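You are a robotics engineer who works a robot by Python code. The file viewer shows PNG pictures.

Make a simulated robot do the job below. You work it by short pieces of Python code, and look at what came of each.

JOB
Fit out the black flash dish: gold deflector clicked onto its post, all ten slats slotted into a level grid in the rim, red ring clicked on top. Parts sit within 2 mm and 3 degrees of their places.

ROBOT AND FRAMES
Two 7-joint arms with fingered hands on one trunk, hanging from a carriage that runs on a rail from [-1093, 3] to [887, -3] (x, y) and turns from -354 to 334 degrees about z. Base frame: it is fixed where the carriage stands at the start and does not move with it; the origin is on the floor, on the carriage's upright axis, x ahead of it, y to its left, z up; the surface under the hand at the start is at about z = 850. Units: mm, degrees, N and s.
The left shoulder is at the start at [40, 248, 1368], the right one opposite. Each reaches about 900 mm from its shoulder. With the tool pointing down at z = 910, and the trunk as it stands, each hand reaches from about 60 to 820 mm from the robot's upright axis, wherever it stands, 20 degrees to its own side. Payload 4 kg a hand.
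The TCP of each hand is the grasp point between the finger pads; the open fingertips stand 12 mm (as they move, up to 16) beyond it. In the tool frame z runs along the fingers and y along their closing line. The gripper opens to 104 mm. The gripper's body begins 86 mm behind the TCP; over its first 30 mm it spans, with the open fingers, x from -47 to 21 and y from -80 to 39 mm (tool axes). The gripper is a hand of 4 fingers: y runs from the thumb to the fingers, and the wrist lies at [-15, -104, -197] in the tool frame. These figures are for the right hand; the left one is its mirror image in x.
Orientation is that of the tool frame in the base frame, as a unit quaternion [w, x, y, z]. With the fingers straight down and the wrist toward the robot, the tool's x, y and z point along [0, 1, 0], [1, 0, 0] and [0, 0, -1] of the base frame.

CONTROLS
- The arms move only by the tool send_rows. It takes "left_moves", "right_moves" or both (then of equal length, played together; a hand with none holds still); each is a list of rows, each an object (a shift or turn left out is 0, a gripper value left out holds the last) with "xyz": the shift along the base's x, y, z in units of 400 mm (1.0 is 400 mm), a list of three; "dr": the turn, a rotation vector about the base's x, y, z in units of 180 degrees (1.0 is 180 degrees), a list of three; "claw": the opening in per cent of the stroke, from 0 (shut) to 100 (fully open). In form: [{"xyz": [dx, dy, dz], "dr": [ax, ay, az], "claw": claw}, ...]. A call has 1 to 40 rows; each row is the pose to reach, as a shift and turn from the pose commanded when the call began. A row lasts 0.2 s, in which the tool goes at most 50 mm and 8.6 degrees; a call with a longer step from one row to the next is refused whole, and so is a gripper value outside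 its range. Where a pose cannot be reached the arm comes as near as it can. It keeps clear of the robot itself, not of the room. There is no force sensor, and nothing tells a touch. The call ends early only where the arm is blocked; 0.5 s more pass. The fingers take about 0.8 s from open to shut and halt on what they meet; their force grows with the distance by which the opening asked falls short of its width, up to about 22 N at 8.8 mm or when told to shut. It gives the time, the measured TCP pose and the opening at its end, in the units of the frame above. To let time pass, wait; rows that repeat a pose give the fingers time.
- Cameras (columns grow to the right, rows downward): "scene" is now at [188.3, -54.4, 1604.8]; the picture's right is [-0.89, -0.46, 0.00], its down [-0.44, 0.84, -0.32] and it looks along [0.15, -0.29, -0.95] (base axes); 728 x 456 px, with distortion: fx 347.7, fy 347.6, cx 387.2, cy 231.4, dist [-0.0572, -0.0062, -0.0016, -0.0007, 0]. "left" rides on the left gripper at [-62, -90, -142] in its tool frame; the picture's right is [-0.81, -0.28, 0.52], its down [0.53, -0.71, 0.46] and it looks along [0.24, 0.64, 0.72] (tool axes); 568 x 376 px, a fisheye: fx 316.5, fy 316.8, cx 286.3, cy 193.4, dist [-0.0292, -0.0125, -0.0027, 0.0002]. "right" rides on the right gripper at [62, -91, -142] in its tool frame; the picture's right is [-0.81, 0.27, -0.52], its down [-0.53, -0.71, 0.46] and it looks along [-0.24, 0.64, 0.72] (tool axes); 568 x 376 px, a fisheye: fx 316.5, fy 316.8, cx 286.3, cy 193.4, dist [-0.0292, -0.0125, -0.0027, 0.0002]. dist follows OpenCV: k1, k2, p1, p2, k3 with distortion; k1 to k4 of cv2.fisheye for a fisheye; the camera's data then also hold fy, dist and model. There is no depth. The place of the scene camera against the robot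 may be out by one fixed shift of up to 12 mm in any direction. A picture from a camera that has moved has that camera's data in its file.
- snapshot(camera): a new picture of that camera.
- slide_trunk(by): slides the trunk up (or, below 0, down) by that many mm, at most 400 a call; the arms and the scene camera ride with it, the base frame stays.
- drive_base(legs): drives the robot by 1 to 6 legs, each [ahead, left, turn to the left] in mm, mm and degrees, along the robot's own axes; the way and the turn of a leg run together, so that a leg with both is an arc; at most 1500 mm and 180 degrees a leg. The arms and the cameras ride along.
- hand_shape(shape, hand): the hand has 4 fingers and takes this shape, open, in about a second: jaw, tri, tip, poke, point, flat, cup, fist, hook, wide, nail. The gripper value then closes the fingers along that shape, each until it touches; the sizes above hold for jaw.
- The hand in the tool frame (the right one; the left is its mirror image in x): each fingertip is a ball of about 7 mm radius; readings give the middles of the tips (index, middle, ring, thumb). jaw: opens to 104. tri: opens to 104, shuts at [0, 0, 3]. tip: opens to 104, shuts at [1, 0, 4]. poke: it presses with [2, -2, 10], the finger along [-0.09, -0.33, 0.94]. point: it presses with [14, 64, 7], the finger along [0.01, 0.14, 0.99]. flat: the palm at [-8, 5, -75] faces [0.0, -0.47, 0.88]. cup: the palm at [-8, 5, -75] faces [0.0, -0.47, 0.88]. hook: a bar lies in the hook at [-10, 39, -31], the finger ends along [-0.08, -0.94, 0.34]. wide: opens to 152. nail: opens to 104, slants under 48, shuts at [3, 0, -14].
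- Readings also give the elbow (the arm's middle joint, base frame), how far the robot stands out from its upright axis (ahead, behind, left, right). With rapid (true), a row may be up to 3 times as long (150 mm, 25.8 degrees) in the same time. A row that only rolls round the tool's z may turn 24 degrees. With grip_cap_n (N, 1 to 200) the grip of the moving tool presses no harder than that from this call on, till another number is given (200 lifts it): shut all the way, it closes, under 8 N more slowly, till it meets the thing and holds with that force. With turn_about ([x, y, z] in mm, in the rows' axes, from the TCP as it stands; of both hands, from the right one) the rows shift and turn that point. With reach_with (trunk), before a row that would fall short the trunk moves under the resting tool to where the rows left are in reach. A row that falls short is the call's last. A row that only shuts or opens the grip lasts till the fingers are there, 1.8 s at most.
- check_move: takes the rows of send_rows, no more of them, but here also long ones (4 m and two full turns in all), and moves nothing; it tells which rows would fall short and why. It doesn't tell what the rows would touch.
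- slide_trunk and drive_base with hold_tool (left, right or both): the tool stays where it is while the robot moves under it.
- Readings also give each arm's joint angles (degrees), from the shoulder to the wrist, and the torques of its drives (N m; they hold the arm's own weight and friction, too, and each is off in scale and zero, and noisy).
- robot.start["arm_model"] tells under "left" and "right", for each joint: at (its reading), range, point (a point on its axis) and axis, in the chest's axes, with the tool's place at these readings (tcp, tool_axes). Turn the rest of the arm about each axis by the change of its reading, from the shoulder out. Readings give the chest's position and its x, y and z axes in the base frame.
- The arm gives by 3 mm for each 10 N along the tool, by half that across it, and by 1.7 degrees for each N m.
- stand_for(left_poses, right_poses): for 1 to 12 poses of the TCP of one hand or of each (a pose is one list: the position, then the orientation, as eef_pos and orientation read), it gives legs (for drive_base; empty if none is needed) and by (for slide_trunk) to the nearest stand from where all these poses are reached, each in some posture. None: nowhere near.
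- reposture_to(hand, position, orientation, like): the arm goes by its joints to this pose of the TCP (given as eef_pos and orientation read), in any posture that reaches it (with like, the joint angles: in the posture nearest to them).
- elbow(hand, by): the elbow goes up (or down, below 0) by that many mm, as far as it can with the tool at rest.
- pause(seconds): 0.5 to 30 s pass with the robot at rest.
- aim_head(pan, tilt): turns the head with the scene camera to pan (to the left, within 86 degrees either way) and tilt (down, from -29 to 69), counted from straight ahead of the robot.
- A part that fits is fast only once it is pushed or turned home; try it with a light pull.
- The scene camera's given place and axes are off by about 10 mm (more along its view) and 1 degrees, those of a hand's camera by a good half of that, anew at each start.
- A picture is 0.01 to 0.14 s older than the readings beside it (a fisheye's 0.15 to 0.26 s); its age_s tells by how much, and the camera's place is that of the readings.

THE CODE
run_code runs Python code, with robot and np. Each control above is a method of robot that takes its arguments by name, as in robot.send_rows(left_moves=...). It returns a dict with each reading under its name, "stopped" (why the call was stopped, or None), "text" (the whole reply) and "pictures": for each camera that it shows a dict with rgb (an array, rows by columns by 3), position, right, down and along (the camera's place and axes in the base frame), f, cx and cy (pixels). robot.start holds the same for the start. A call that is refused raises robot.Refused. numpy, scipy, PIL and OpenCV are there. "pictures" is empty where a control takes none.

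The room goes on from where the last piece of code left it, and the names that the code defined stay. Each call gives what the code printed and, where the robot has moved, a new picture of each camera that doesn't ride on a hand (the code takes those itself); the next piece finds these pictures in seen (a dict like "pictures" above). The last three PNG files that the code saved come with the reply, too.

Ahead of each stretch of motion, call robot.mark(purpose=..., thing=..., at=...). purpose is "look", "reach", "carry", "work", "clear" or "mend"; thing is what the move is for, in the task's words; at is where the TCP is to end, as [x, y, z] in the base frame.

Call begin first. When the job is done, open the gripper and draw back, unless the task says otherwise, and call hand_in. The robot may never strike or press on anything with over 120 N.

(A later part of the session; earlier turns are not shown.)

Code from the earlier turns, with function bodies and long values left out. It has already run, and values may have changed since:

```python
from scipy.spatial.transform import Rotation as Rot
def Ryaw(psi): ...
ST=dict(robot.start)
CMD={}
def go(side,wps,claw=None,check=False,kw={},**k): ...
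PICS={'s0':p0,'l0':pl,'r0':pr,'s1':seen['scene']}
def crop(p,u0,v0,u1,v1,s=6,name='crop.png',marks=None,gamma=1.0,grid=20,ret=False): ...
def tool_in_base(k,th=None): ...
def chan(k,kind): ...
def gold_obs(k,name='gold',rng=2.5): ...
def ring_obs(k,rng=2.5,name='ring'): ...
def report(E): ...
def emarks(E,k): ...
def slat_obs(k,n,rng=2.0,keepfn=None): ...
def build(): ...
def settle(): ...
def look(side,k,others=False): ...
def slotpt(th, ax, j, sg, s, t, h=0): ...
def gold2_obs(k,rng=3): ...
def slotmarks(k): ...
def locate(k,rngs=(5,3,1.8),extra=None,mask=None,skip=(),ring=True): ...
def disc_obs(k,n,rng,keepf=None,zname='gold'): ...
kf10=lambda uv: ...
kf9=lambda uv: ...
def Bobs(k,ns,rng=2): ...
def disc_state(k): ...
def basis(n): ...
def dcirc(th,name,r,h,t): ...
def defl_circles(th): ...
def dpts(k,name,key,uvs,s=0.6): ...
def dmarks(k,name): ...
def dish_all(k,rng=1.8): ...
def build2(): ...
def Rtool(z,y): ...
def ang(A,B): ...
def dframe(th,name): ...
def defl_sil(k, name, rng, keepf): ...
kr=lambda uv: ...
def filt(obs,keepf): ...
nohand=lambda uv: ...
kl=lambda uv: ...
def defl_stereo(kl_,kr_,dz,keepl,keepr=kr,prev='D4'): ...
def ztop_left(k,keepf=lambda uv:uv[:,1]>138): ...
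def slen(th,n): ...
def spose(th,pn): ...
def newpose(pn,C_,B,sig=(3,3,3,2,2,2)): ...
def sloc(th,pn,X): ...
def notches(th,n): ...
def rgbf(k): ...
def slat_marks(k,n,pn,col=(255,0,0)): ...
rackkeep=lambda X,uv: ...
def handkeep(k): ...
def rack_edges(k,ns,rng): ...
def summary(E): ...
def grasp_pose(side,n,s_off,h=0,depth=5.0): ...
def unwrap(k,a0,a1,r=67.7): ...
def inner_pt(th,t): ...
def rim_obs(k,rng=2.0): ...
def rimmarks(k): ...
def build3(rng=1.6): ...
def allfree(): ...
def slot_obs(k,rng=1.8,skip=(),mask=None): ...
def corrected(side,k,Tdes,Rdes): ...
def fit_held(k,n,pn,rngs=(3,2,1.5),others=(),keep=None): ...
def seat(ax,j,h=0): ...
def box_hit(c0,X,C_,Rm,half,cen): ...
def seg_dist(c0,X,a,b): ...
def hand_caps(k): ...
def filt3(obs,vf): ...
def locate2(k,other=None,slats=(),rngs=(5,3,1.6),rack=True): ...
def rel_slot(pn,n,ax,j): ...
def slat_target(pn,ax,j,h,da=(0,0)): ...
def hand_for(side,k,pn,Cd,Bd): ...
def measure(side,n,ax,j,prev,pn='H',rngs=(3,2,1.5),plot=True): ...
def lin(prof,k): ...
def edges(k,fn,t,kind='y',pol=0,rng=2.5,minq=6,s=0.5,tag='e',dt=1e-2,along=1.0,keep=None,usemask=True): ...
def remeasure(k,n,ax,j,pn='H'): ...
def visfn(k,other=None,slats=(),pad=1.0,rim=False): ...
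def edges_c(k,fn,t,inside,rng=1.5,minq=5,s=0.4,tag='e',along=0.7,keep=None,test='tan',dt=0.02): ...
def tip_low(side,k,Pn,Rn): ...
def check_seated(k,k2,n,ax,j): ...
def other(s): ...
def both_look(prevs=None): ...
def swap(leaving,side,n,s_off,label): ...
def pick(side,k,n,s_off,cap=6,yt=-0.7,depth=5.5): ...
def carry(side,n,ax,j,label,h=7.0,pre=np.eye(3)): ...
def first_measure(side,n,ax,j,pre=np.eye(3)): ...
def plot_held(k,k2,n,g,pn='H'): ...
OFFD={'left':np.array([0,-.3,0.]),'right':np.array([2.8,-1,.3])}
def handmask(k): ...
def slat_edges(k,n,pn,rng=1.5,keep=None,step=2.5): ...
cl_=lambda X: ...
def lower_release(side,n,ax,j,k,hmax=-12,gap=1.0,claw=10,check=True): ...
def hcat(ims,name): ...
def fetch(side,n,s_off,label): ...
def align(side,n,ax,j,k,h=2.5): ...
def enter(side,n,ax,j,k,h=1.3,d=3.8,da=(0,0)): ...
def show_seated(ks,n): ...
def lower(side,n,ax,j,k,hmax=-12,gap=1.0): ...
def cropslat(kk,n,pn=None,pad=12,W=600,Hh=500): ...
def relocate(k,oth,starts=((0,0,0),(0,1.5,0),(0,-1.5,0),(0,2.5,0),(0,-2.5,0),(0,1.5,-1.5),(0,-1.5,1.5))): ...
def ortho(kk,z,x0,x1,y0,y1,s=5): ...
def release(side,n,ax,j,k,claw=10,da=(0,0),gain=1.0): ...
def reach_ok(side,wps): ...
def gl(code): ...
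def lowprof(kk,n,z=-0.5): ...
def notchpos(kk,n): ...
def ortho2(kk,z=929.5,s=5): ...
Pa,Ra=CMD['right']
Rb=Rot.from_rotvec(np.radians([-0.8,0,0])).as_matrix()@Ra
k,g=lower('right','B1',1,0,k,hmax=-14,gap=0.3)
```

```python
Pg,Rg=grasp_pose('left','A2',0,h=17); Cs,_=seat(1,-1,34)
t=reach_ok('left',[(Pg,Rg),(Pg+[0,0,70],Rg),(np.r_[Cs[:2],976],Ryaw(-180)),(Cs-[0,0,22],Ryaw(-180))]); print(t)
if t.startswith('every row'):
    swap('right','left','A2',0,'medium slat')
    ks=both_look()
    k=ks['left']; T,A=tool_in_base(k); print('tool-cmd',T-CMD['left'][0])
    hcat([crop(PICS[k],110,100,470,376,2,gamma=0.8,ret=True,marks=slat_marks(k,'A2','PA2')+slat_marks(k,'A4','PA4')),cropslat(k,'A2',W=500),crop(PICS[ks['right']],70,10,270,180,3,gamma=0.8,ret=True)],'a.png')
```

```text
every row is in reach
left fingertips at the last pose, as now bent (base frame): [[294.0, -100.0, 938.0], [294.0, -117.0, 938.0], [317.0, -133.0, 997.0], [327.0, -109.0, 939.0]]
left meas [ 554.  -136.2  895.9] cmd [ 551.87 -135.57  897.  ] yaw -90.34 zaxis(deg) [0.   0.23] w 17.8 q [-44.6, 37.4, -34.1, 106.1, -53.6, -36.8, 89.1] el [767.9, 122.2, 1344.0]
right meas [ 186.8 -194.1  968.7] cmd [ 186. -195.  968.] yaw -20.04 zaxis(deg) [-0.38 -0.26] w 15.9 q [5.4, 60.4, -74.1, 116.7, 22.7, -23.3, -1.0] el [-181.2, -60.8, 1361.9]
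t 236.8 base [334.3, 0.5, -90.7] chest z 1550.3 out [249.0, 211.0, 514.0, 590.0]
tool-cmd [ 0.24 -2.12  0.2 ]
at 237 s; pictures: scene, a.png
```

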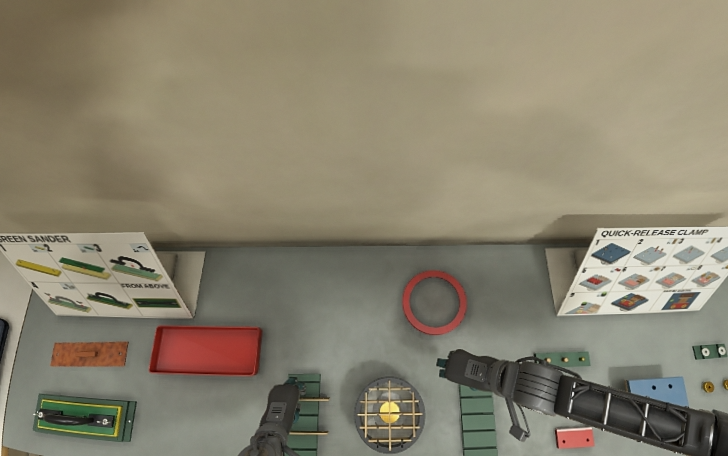

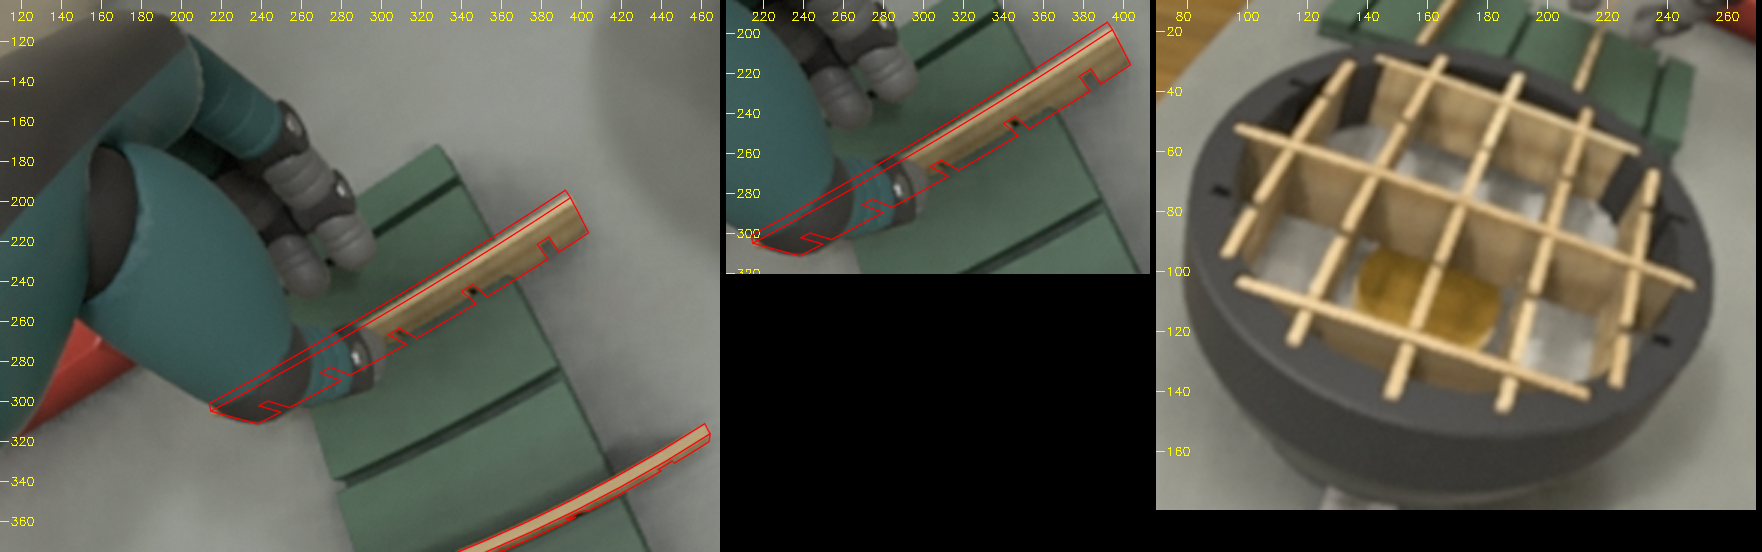

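```python
OFFD['left']=np.array([-0.5,0.0,0.0])
pick('left',k,'A2',0,cap=6,yt=-1.0,depth=5.0)
carry('left','A2',1,-1,'medium slat',h=9)
k,g=first_measure('left','A2',1,-1)
```

```text
gripped [[-9.3, 5.9, 3.5], [8.7, 6.2, 4.1], [25.0, -7.2, -59.7], [0.0, -8.4, 2.6]] 0.0
left meas [ 310.6 -109.4  962.7] cmd [ 309.6  -108.11  962.58] yaw 179.51 zaxis(deg) [ 0.16 -0.32] w 0.1 q [10.1, 36.3, -88.2, 111.7, 14.8, -39.1, -5.8] el [748.1, -95.3, 1272.7]
t 243.9 base [334.3, 0.5, -90.7] chest z 1548.6 out [249.0, 94.0, 479.0, 590.0]
[[-8.2, 5.5, 4.4], [9.5, 5.5, 3.7], [25.3, -5.1, -64.7], [0.0, -8.4, 2.6]]
A2: along 2.86 | across ends 2.93 4.37 | bottom height ends 7.30 9.33 | roll 2.70 pitch -0.85 yaw 0.64
  inliers 194 in tool [ 1.13 -0.38 -1.73] turn in grip [ 2.51  0.37 -0.69] tool-cmd [ 2.59 -1.39 -1.1 ]
at 244 s; pictures: scene, a.png
```

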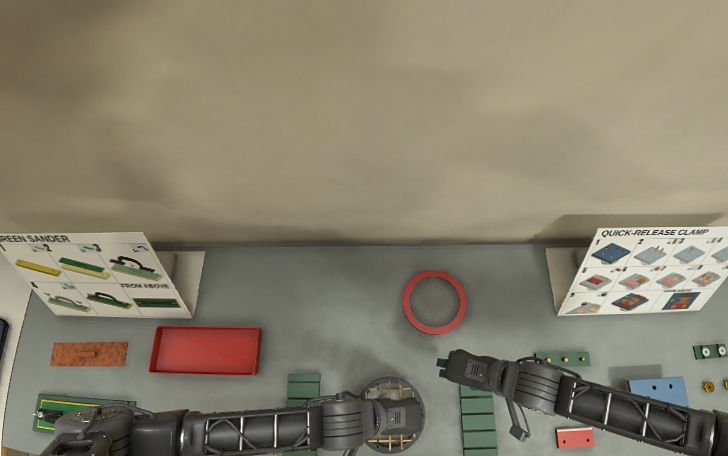

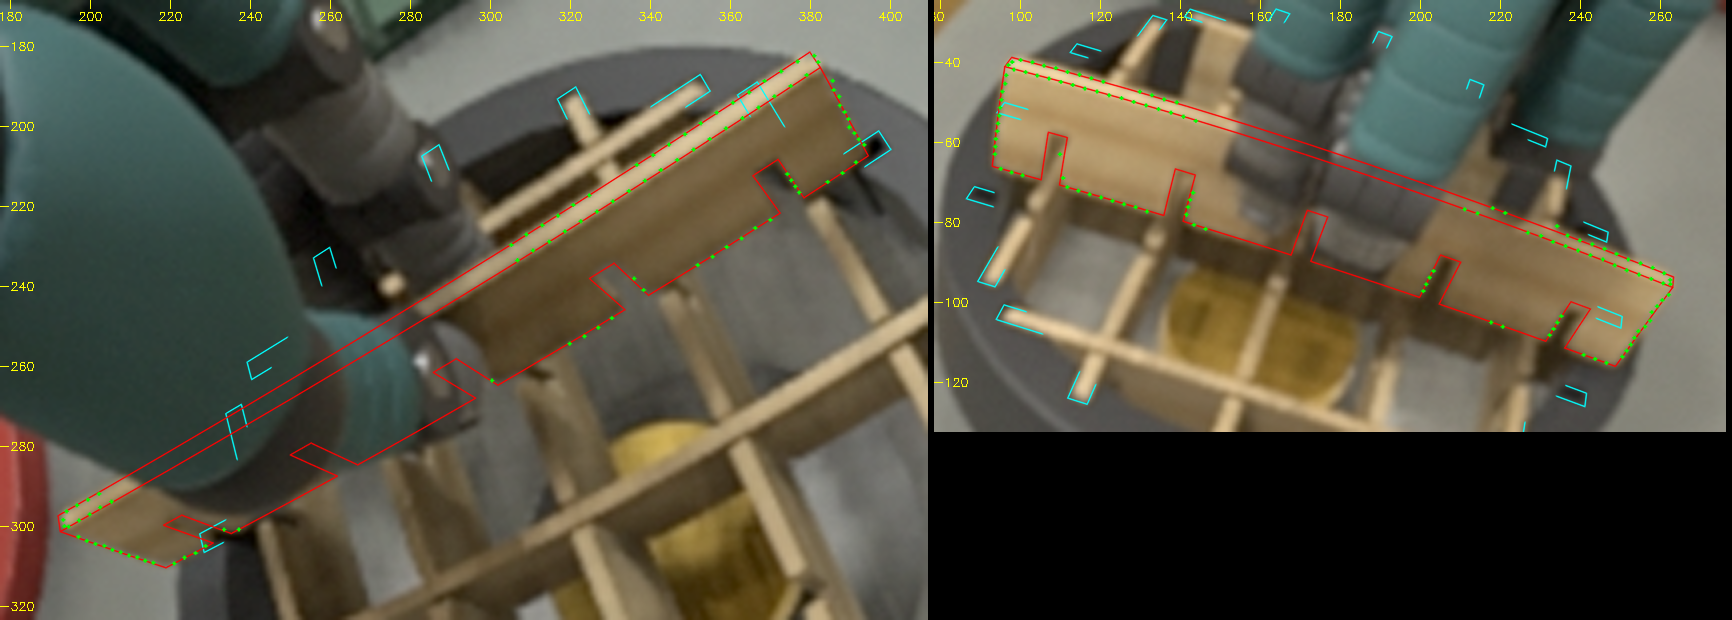

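```python
k,g=align('left','A2',1,-1,k,h=2.6)
```

```text
A2: along -0.73 | across ends -1.35 -1.13 | bottom height ends 2.94 2.33 | roll 0.02 pitch 0.26 yaw 0.09
  moved in grip [ 0.08 -0.06  0.15] [ 0.11  0.04 -0.05] sd [0.05 0.04 0.04 0.17 0.05 0.04] tool-cmd [ 1.26 -0.7  -1.21]
at 245 s; pictures: scene, a.png
```

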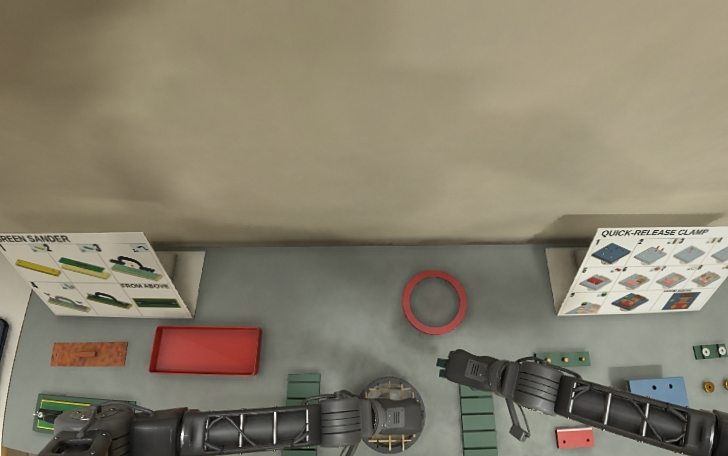

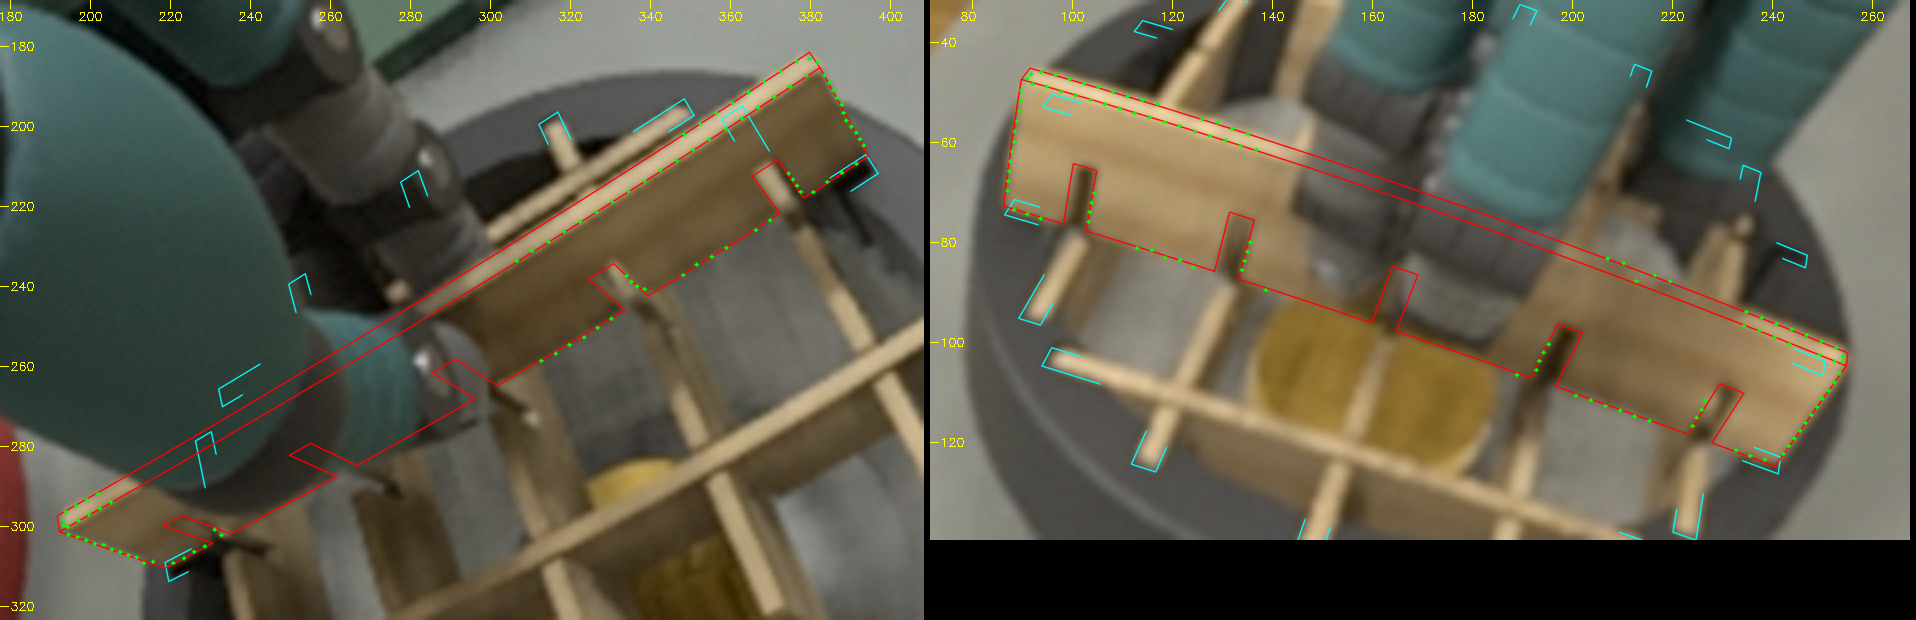

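```python
k,g=enter('left','A2',1,-1,k,h=1.5,d=3.8)
```

```text
step [ 1.25 -0.63 -1.14]
A2: along -0.91 | across ends 2.15 0.05 | bottom height ends 1.50 -4.25 | roll 4.60 pitch 2.42 yaw -0.99
  moved in grip [-0.67 -0.27  0.04] [ 4.56  2.17 -1.1 ] sd [0.04 0.05 0.05 0.17 0.06 0.04] tool-cmd [ 1.01 -0.54 -0.42]
at 247 s; pictures: scene, a.png
```

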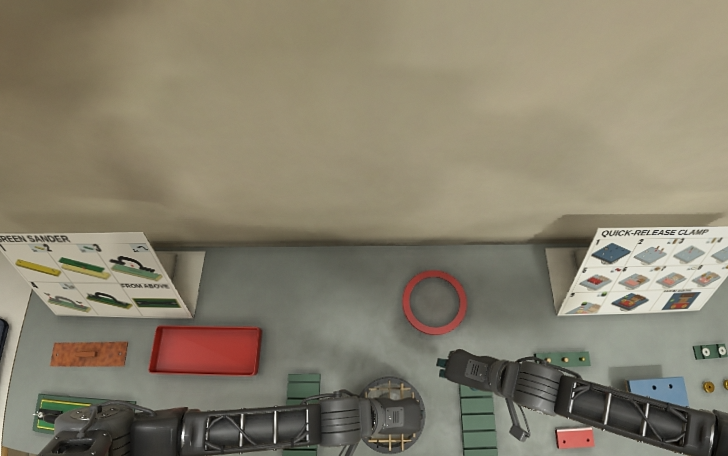

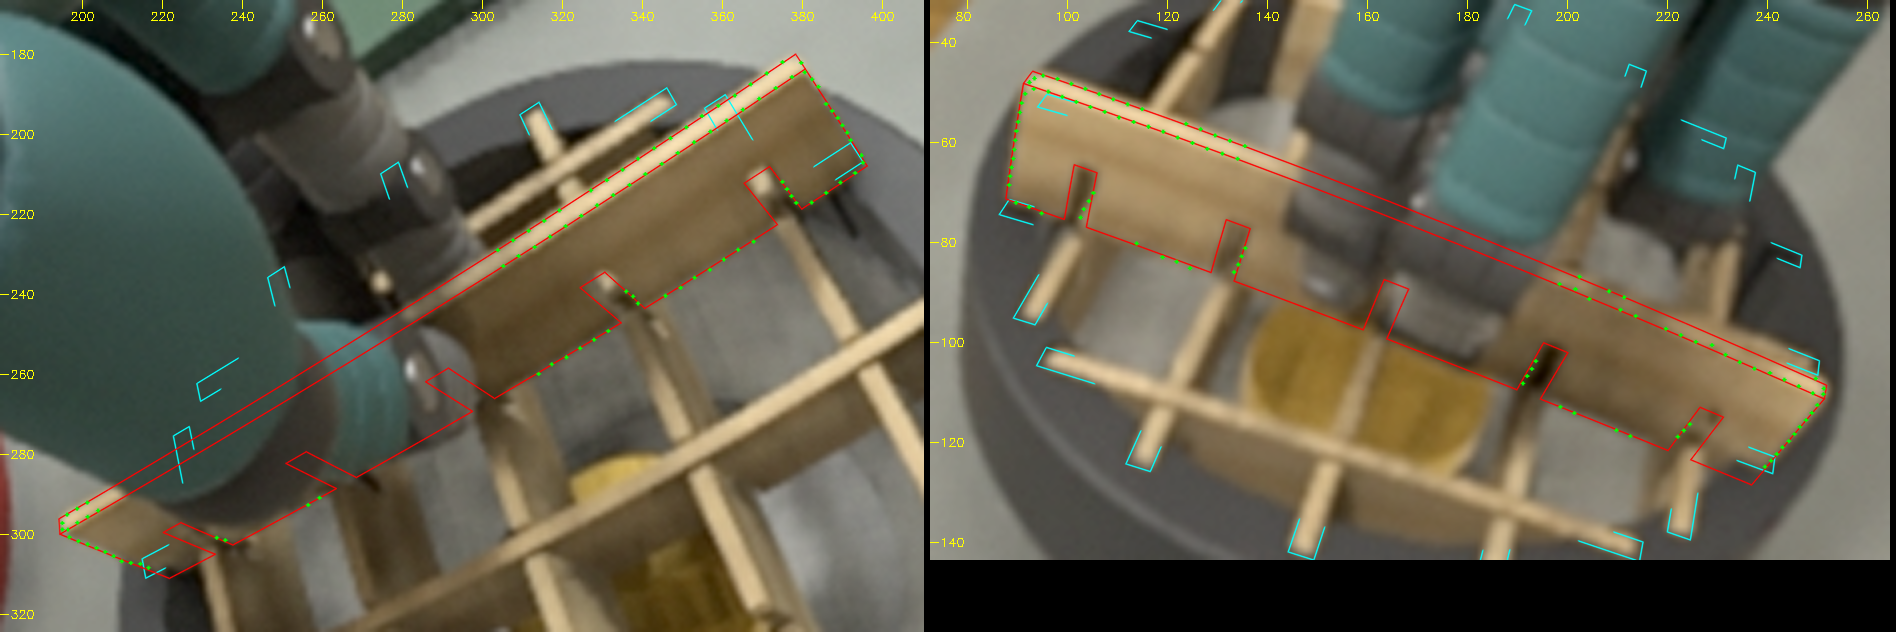

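```python
Pa,Ra=CMD['left']
robot.mark(purpose='mend',thing='medium slat',at=[float(x) for x in Pa+[0,0,2.8]])
go('left',[(Pa+[0,0,2.8],Ra)],v=2.5); settle()
k,g=measure('left','A2',1,-1,k); print(ST['left_fingertips'])
```

```text
A2: along -0.92 | across ends 3.14 0.61 | bottom height ends 2.74 0.04 | roll 3.46 pitch 1.12 yaw -1.11
  moved in grip [ 0.12  0.27 -0.25] [-1.13 -1.3  -0.09] sd [0.04 0.04 0.04 0.17 0.05 0.04] tool-cmd [ 2.17 -0.25 -0.16]
[[-8.2, 5.5, 4.4], [7.8, 6.2, 4.2], [25.1, -3.8, -65.3], [-0.1, -8.5, 2.5]]
at 248 s; pictures: scene, a.png
```

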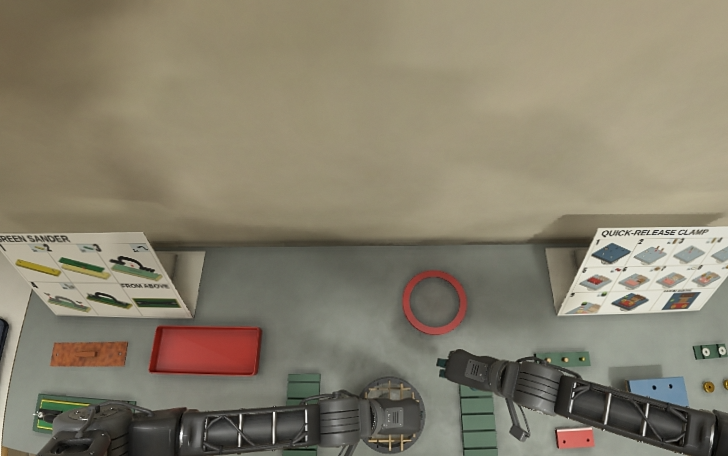

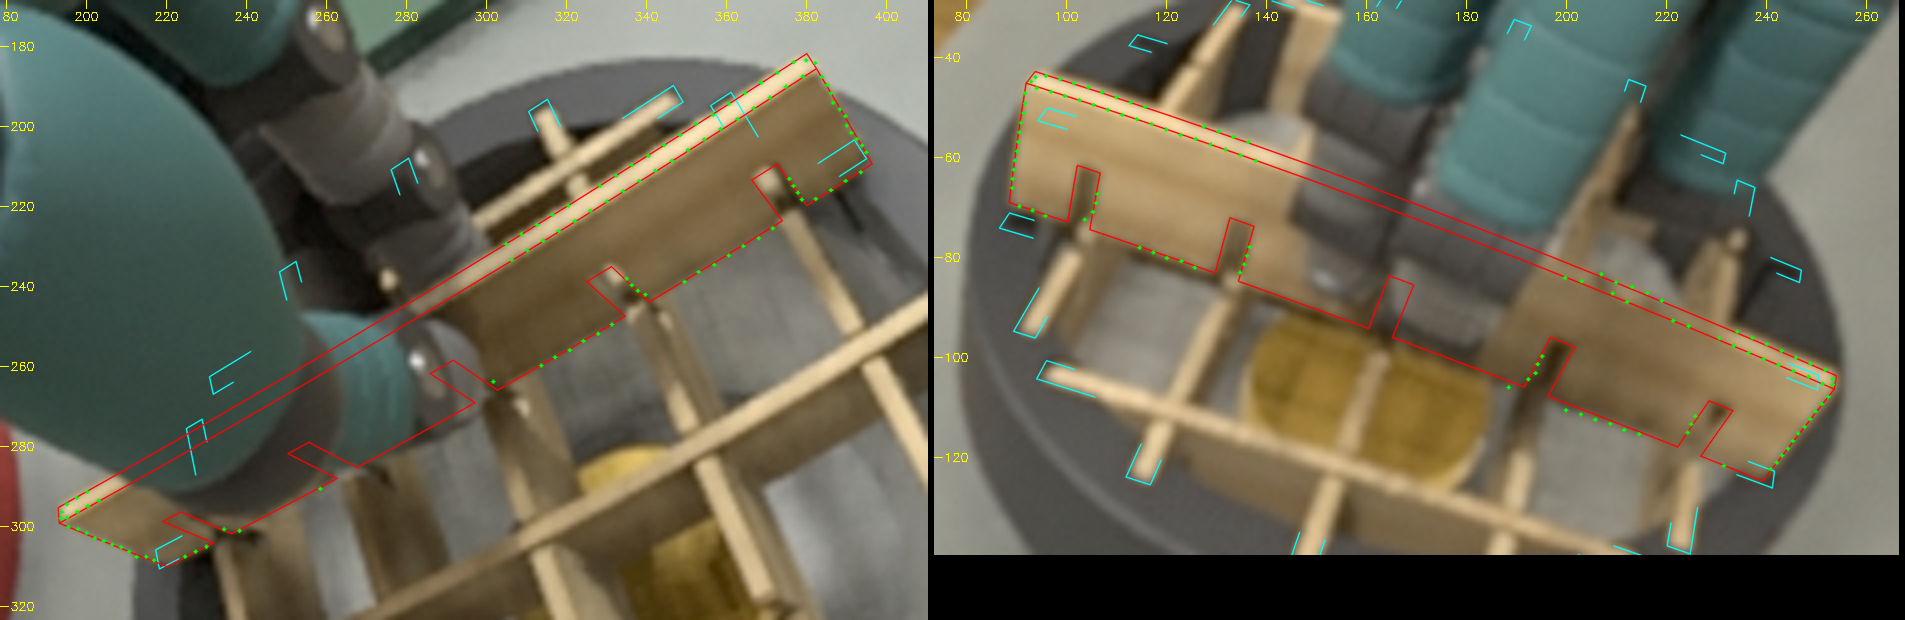

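```python
robot.mark(purpose='carry',thing='medium slat',at=[310.0,-108.0,944.0])
k,g=align('left','A2',1,-1,k,h=2.2); print(ST['left_fingertips'])
```

```text
A2: along 0.60 | across ends -0.08 -0.35 | bottom height ends 1.49 2.07 | roll -0.10 pitch -0.25 yaw -0.12
  moved in grip [0.09 0.09 0.18] [-0.08 -0.   -0.  ] sd [0.05 0.04 0.05 0.18 0.05 0.04] tool-cmd [ 1.91 -0.84 -0.76]
[[-8.2, 5.5, 4.4], [7.8, 6.2, 4.2], [25.1, -3.8, -65.3], [-0.1, -8.5, 2.5]]
at 250 s; pictures: scene, a.png
```

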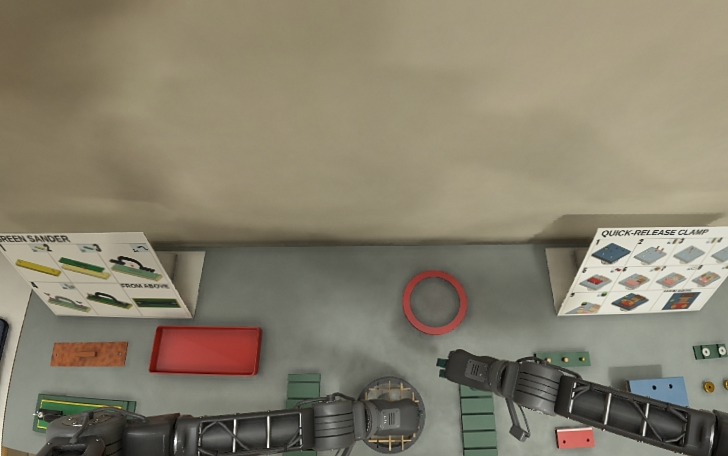

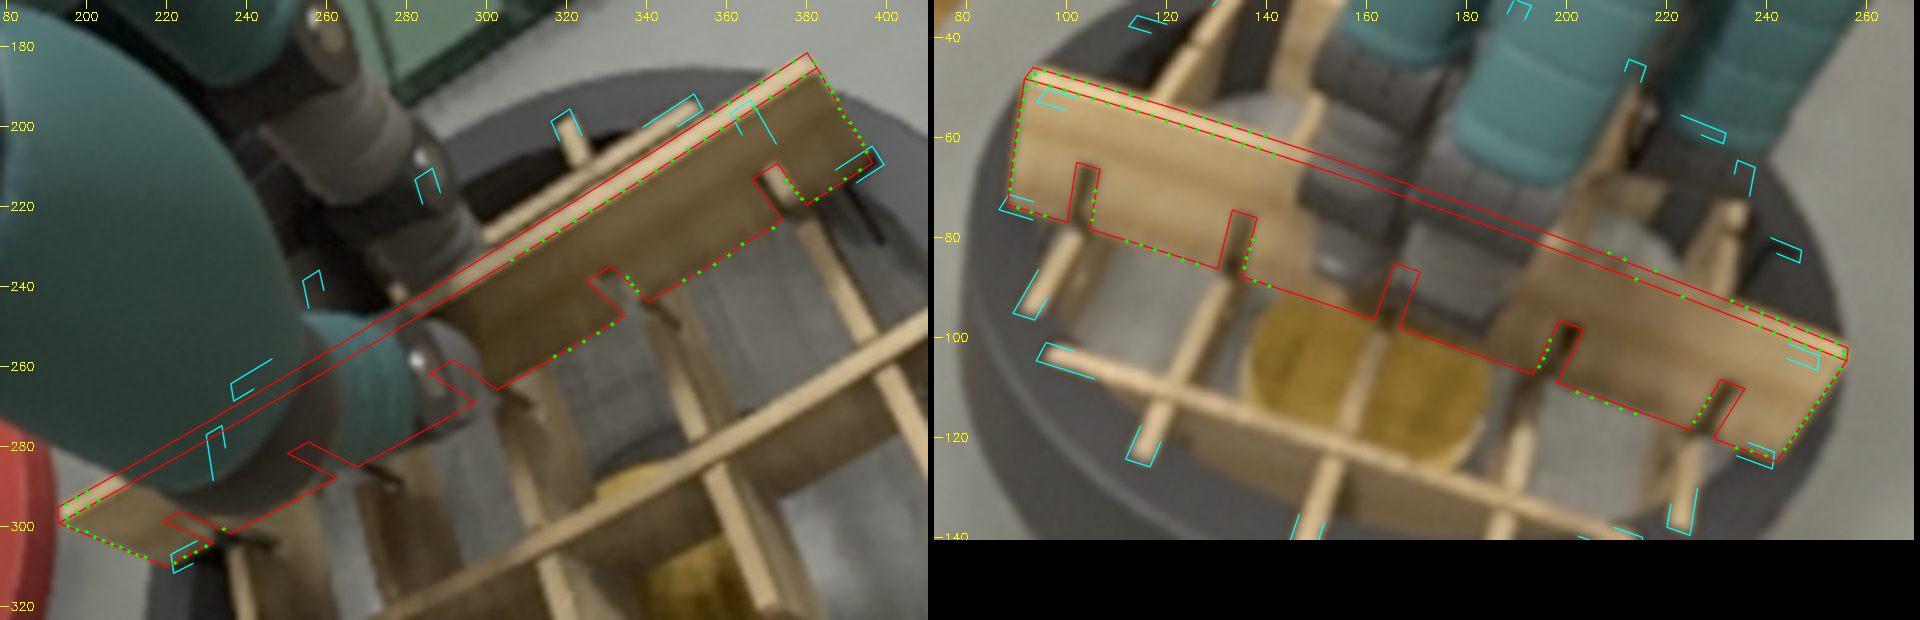

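```python
Pa,Ra=CMD['left']
go('left',[(Pa+[0.4,0.35,-0.8],Ra),(Pa+[0.45,0.35,-3.1],Ra)],v=1.2,w=1.0,blend=0.1); settle()
k,g=measure('left','A2',1,-1,k); print(ST['left_fingertips'])
```

```text
A2: along 0.78 | across ends 0.09 -0.49 | bottom height ends -0.57 0.46 | roll 0.52 pitch -0.44 yaw -0.25
  moved in grip [-0.06 -0.05  0.03] [ 0.6  -0.18 -0.12] sd [0.05 0.05 0.04 0.18 0.05 0.04] tool-cmd [ 1.26 -1.23  0.47]
[[-8.2, 5.5, 4.4], [7.8, 6.2, 4.2], [25.1, -3.8, -65.3], [-0.1, -8.5, 2.5]]
at 251 s; pictures: scene, a.png
```

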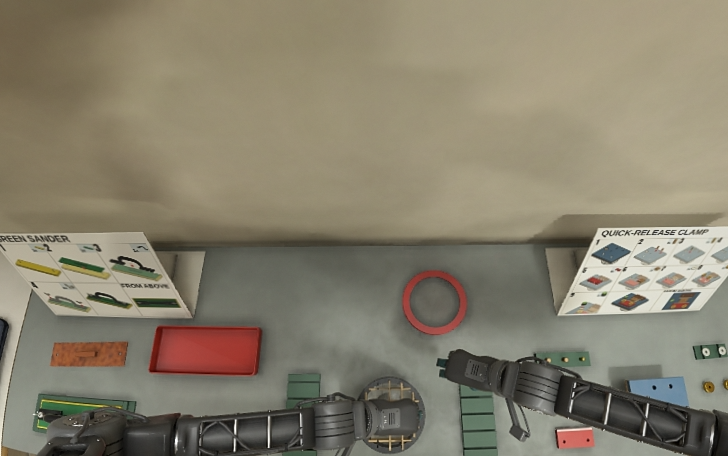

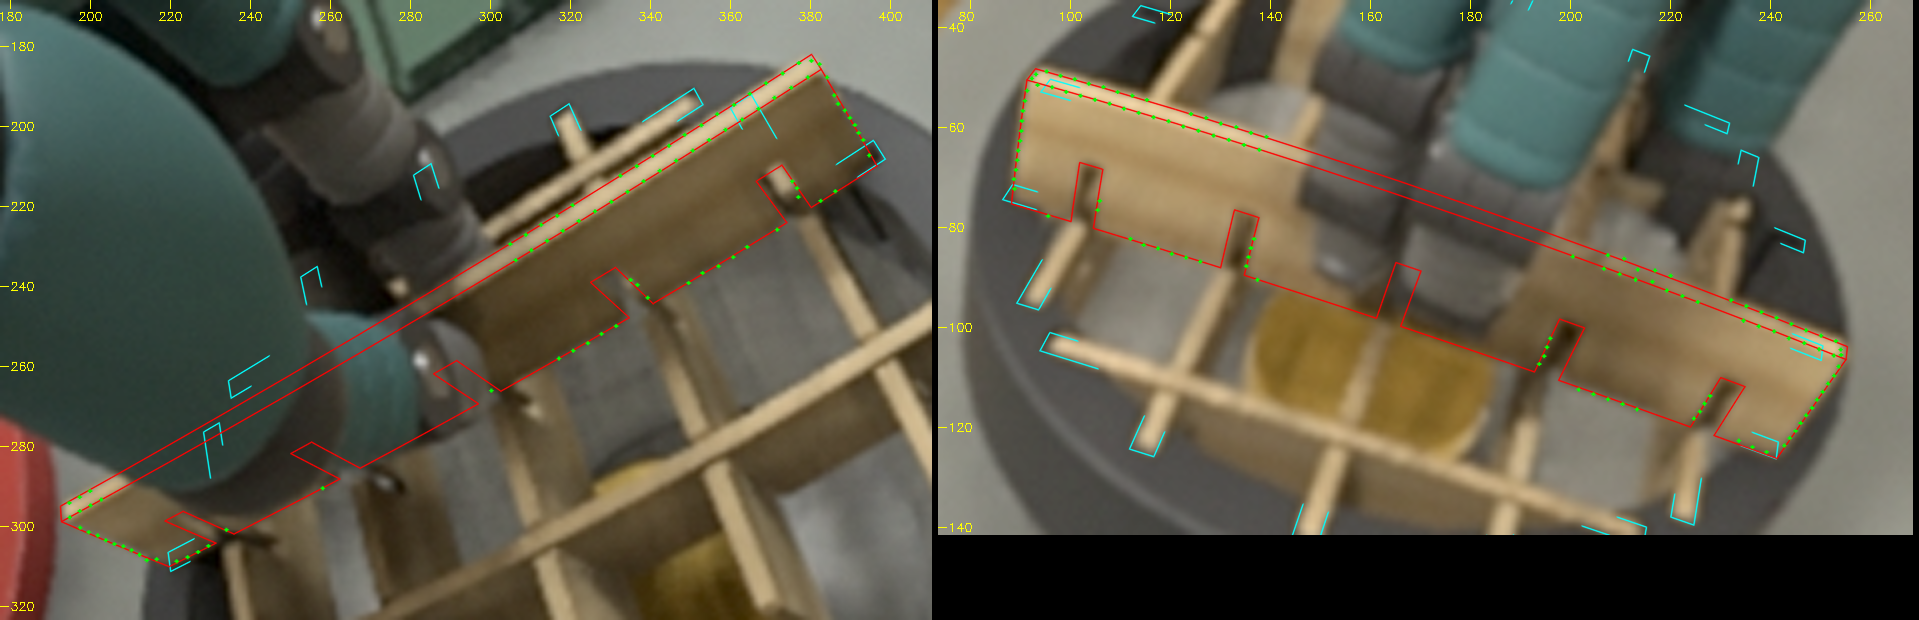

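```python
Pa,Ra=CMD['left']
go('left',[(Pa+[0.35,0.9,0],Ra),(Pa+[0.35,0.9,-2.2],Ra)],v=1.0,w=1.0,blend=0.1); settle()
k,g=measure('left','A2',1,-1,k); print(ST['left_fingertips'])
```

```text
A2: along -0.43 | across ends 0.11 0.45 | bottom height ends -3.48 -2.34 | roll -1.29 pitch -0.49 yaw 0.14
  moved in grip [ 0.4   0.08 -0.33] [-1.81 -0.04  0.42] sd [0.05 0.05 0.05 0.18 0.06 0.04] tool-cmd [ 1.79 -0.98  0.14]
[[-8.2, 5.5, 4.4], [9.0, 5.7, 3.7], [25.1, -3.8, -65.3], [-0.5, -7.7, 2.8]]
at 253 s; pictures: scene, a.png
```

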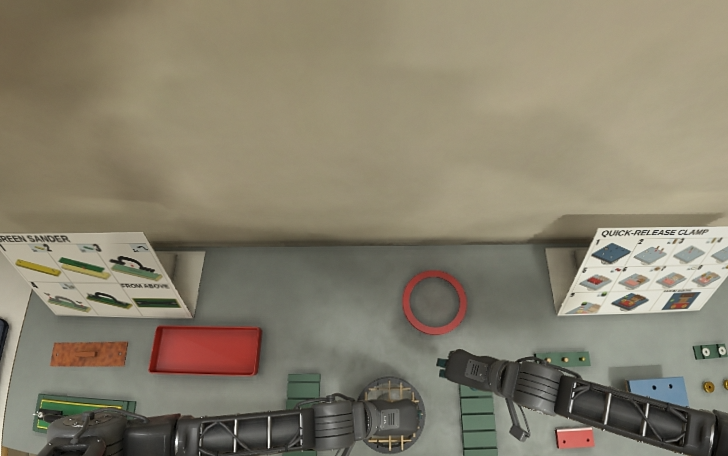

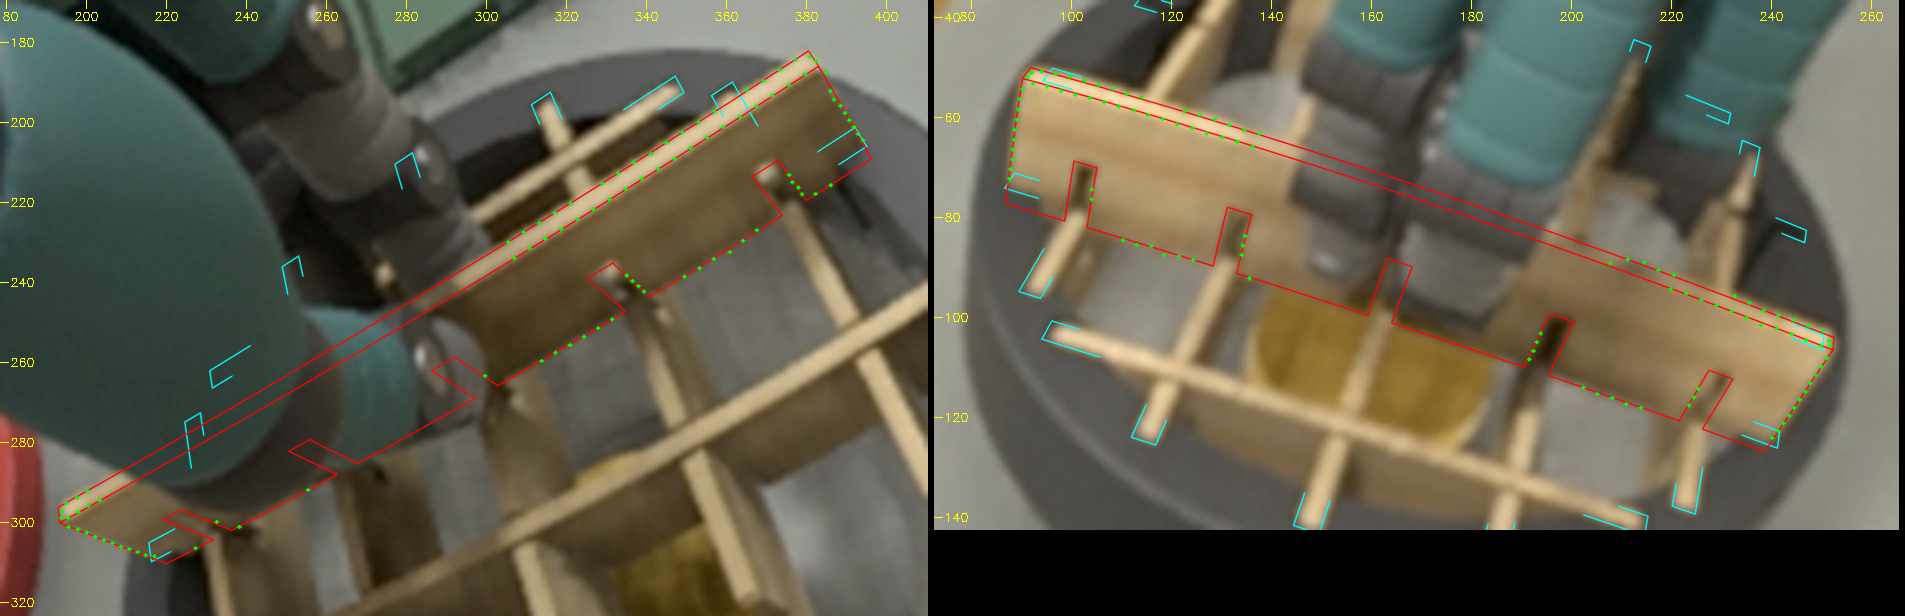

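```python
k,g=lower('left','A2',1,-1,k,hmax=-14,gap=0.3)
```

```text
insert to -10.182559974122977 step [-0.81 -0.62 -7.27]
A2: along -0.31 | across ends 0.04 0.68 | bottom height ends -10.76 -11.00 | roll 0.22 pitch 0.10 yaw 0.27
  moved in grip [0.   0.07 0.01] [0.51 0.16 0.15] sd [0.05 0.06 0.05 0.2  0.06 0.05] tool-cmd [ 2.04 -0.79 -0.56]
at 254 s; pictures: scene, a.png
```

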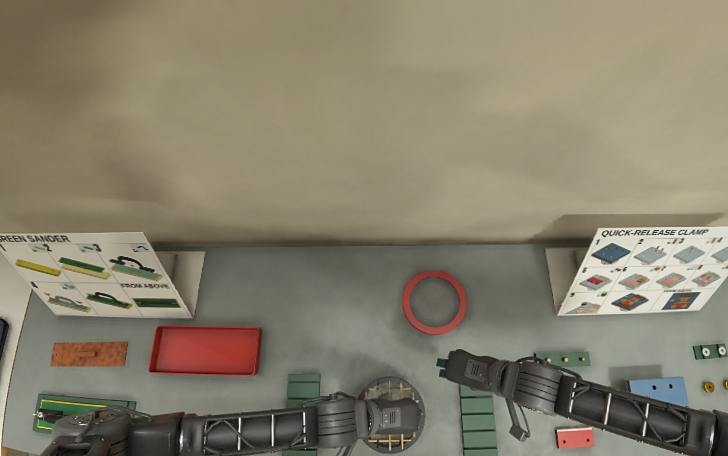

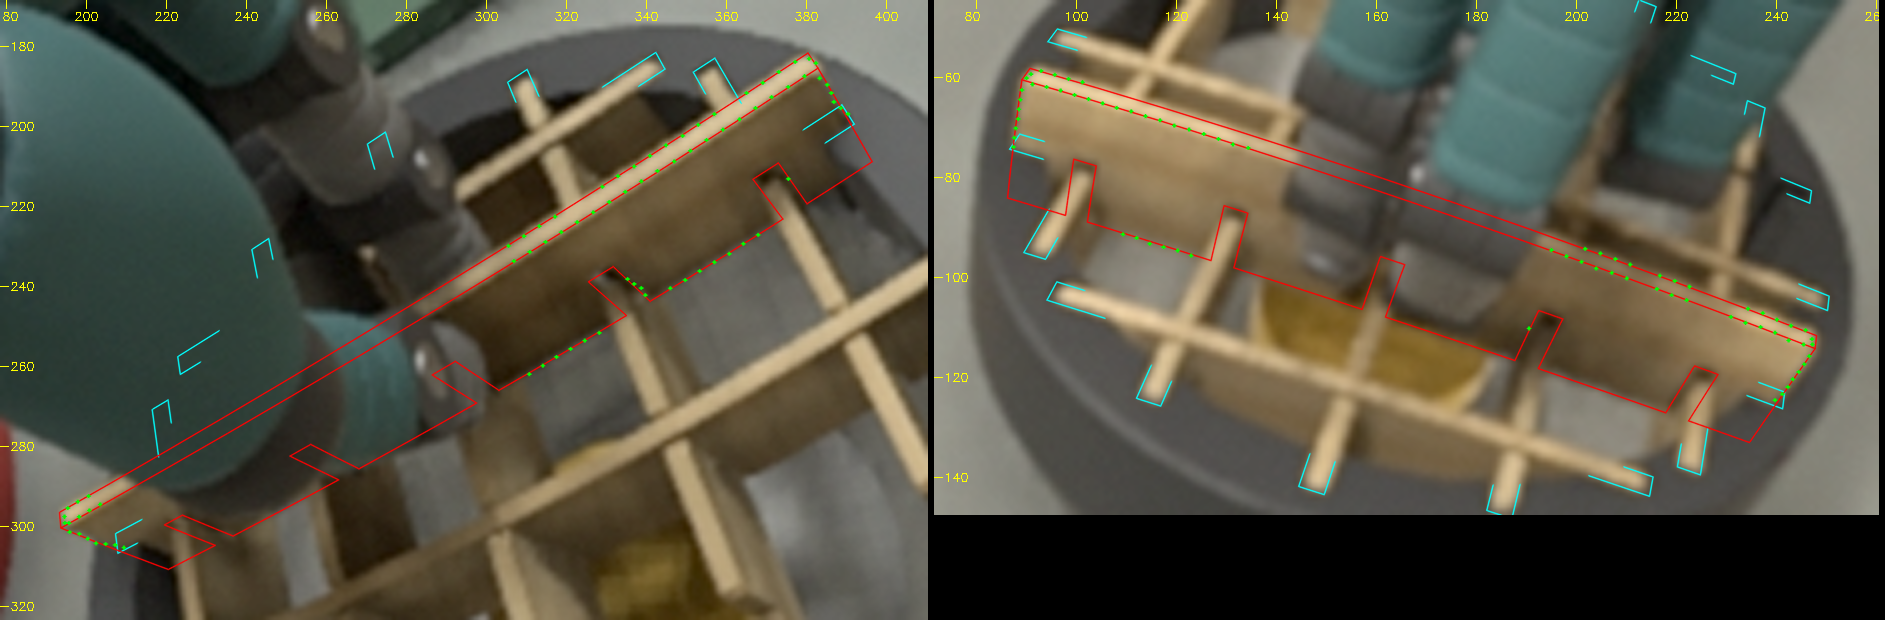

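```python
ks,g=release('left','A2',1,-1,k,da=(0.0,-0.15))
```

```text
step [-0.42 -0.27  0.  ]
A2: along -0.02 | across ends -0.49 -0.63 | bottom height ends -25.10 -25.22 | roll -0.49 pitch 0.05 yaw -0.06
  points 74 sd [0.08 0.7  0.1  0.23 0.13 0.11]
at 258 s; pictures: scene, a.png
```

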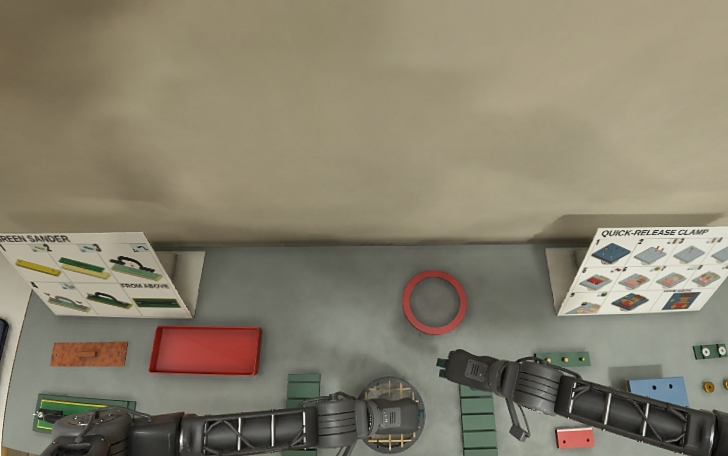

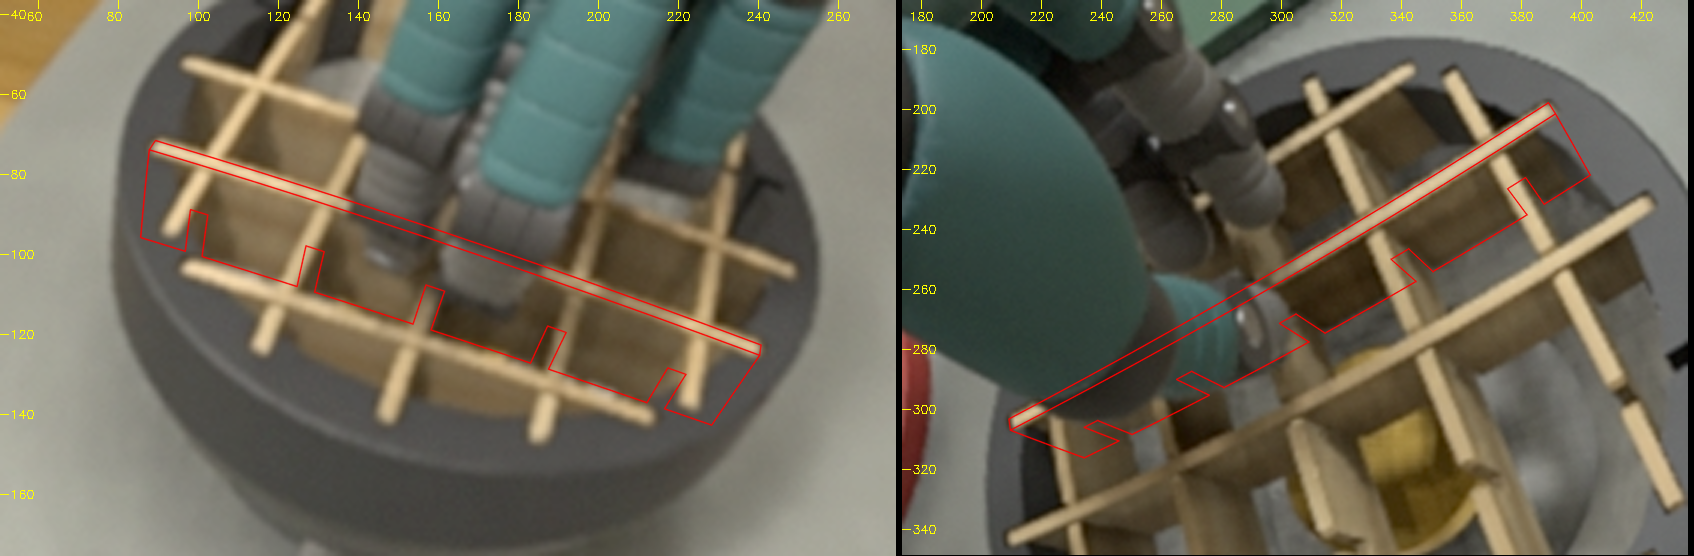

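```python
fetch('left','A4',0,'medium slat')
ks=both_look()
k=ks['left']; T,A=tool_in_base(k); print('tool-cmd',T-CMD['left'][0])
hcat([crop(PICS[k],110,0,568,376,2,gamma=0.8,ret=True,marks=slat_marks(k,'A4','PA4')+rimmarks(k)),cropslat(k,'A4',W=400),crop(PICS[ks['right']],70,10,270,180,3,gamma=0.8,ret=True)],'a.png')
```

```text
left meas [550.8 -59.6 897.1] cmd [552.22 -59.88 897.  ] yaw -90.34 zaxis(deg) [-0.11  0.23] w 16.2 q [-56.8, 31.6, -28.7, 104.4, -72.3, -32.4, 99.7] el [744.3, 177.4, 1369.4]
t 261.8 base [334.3, 0.5, -90.7] chest z 1548.9 out [249.0, 265.0, 486.0, 590.0]
tool-cmd [-2.64 -1.79 -0.36]
at 262 s; pictures: scene, a.png
```

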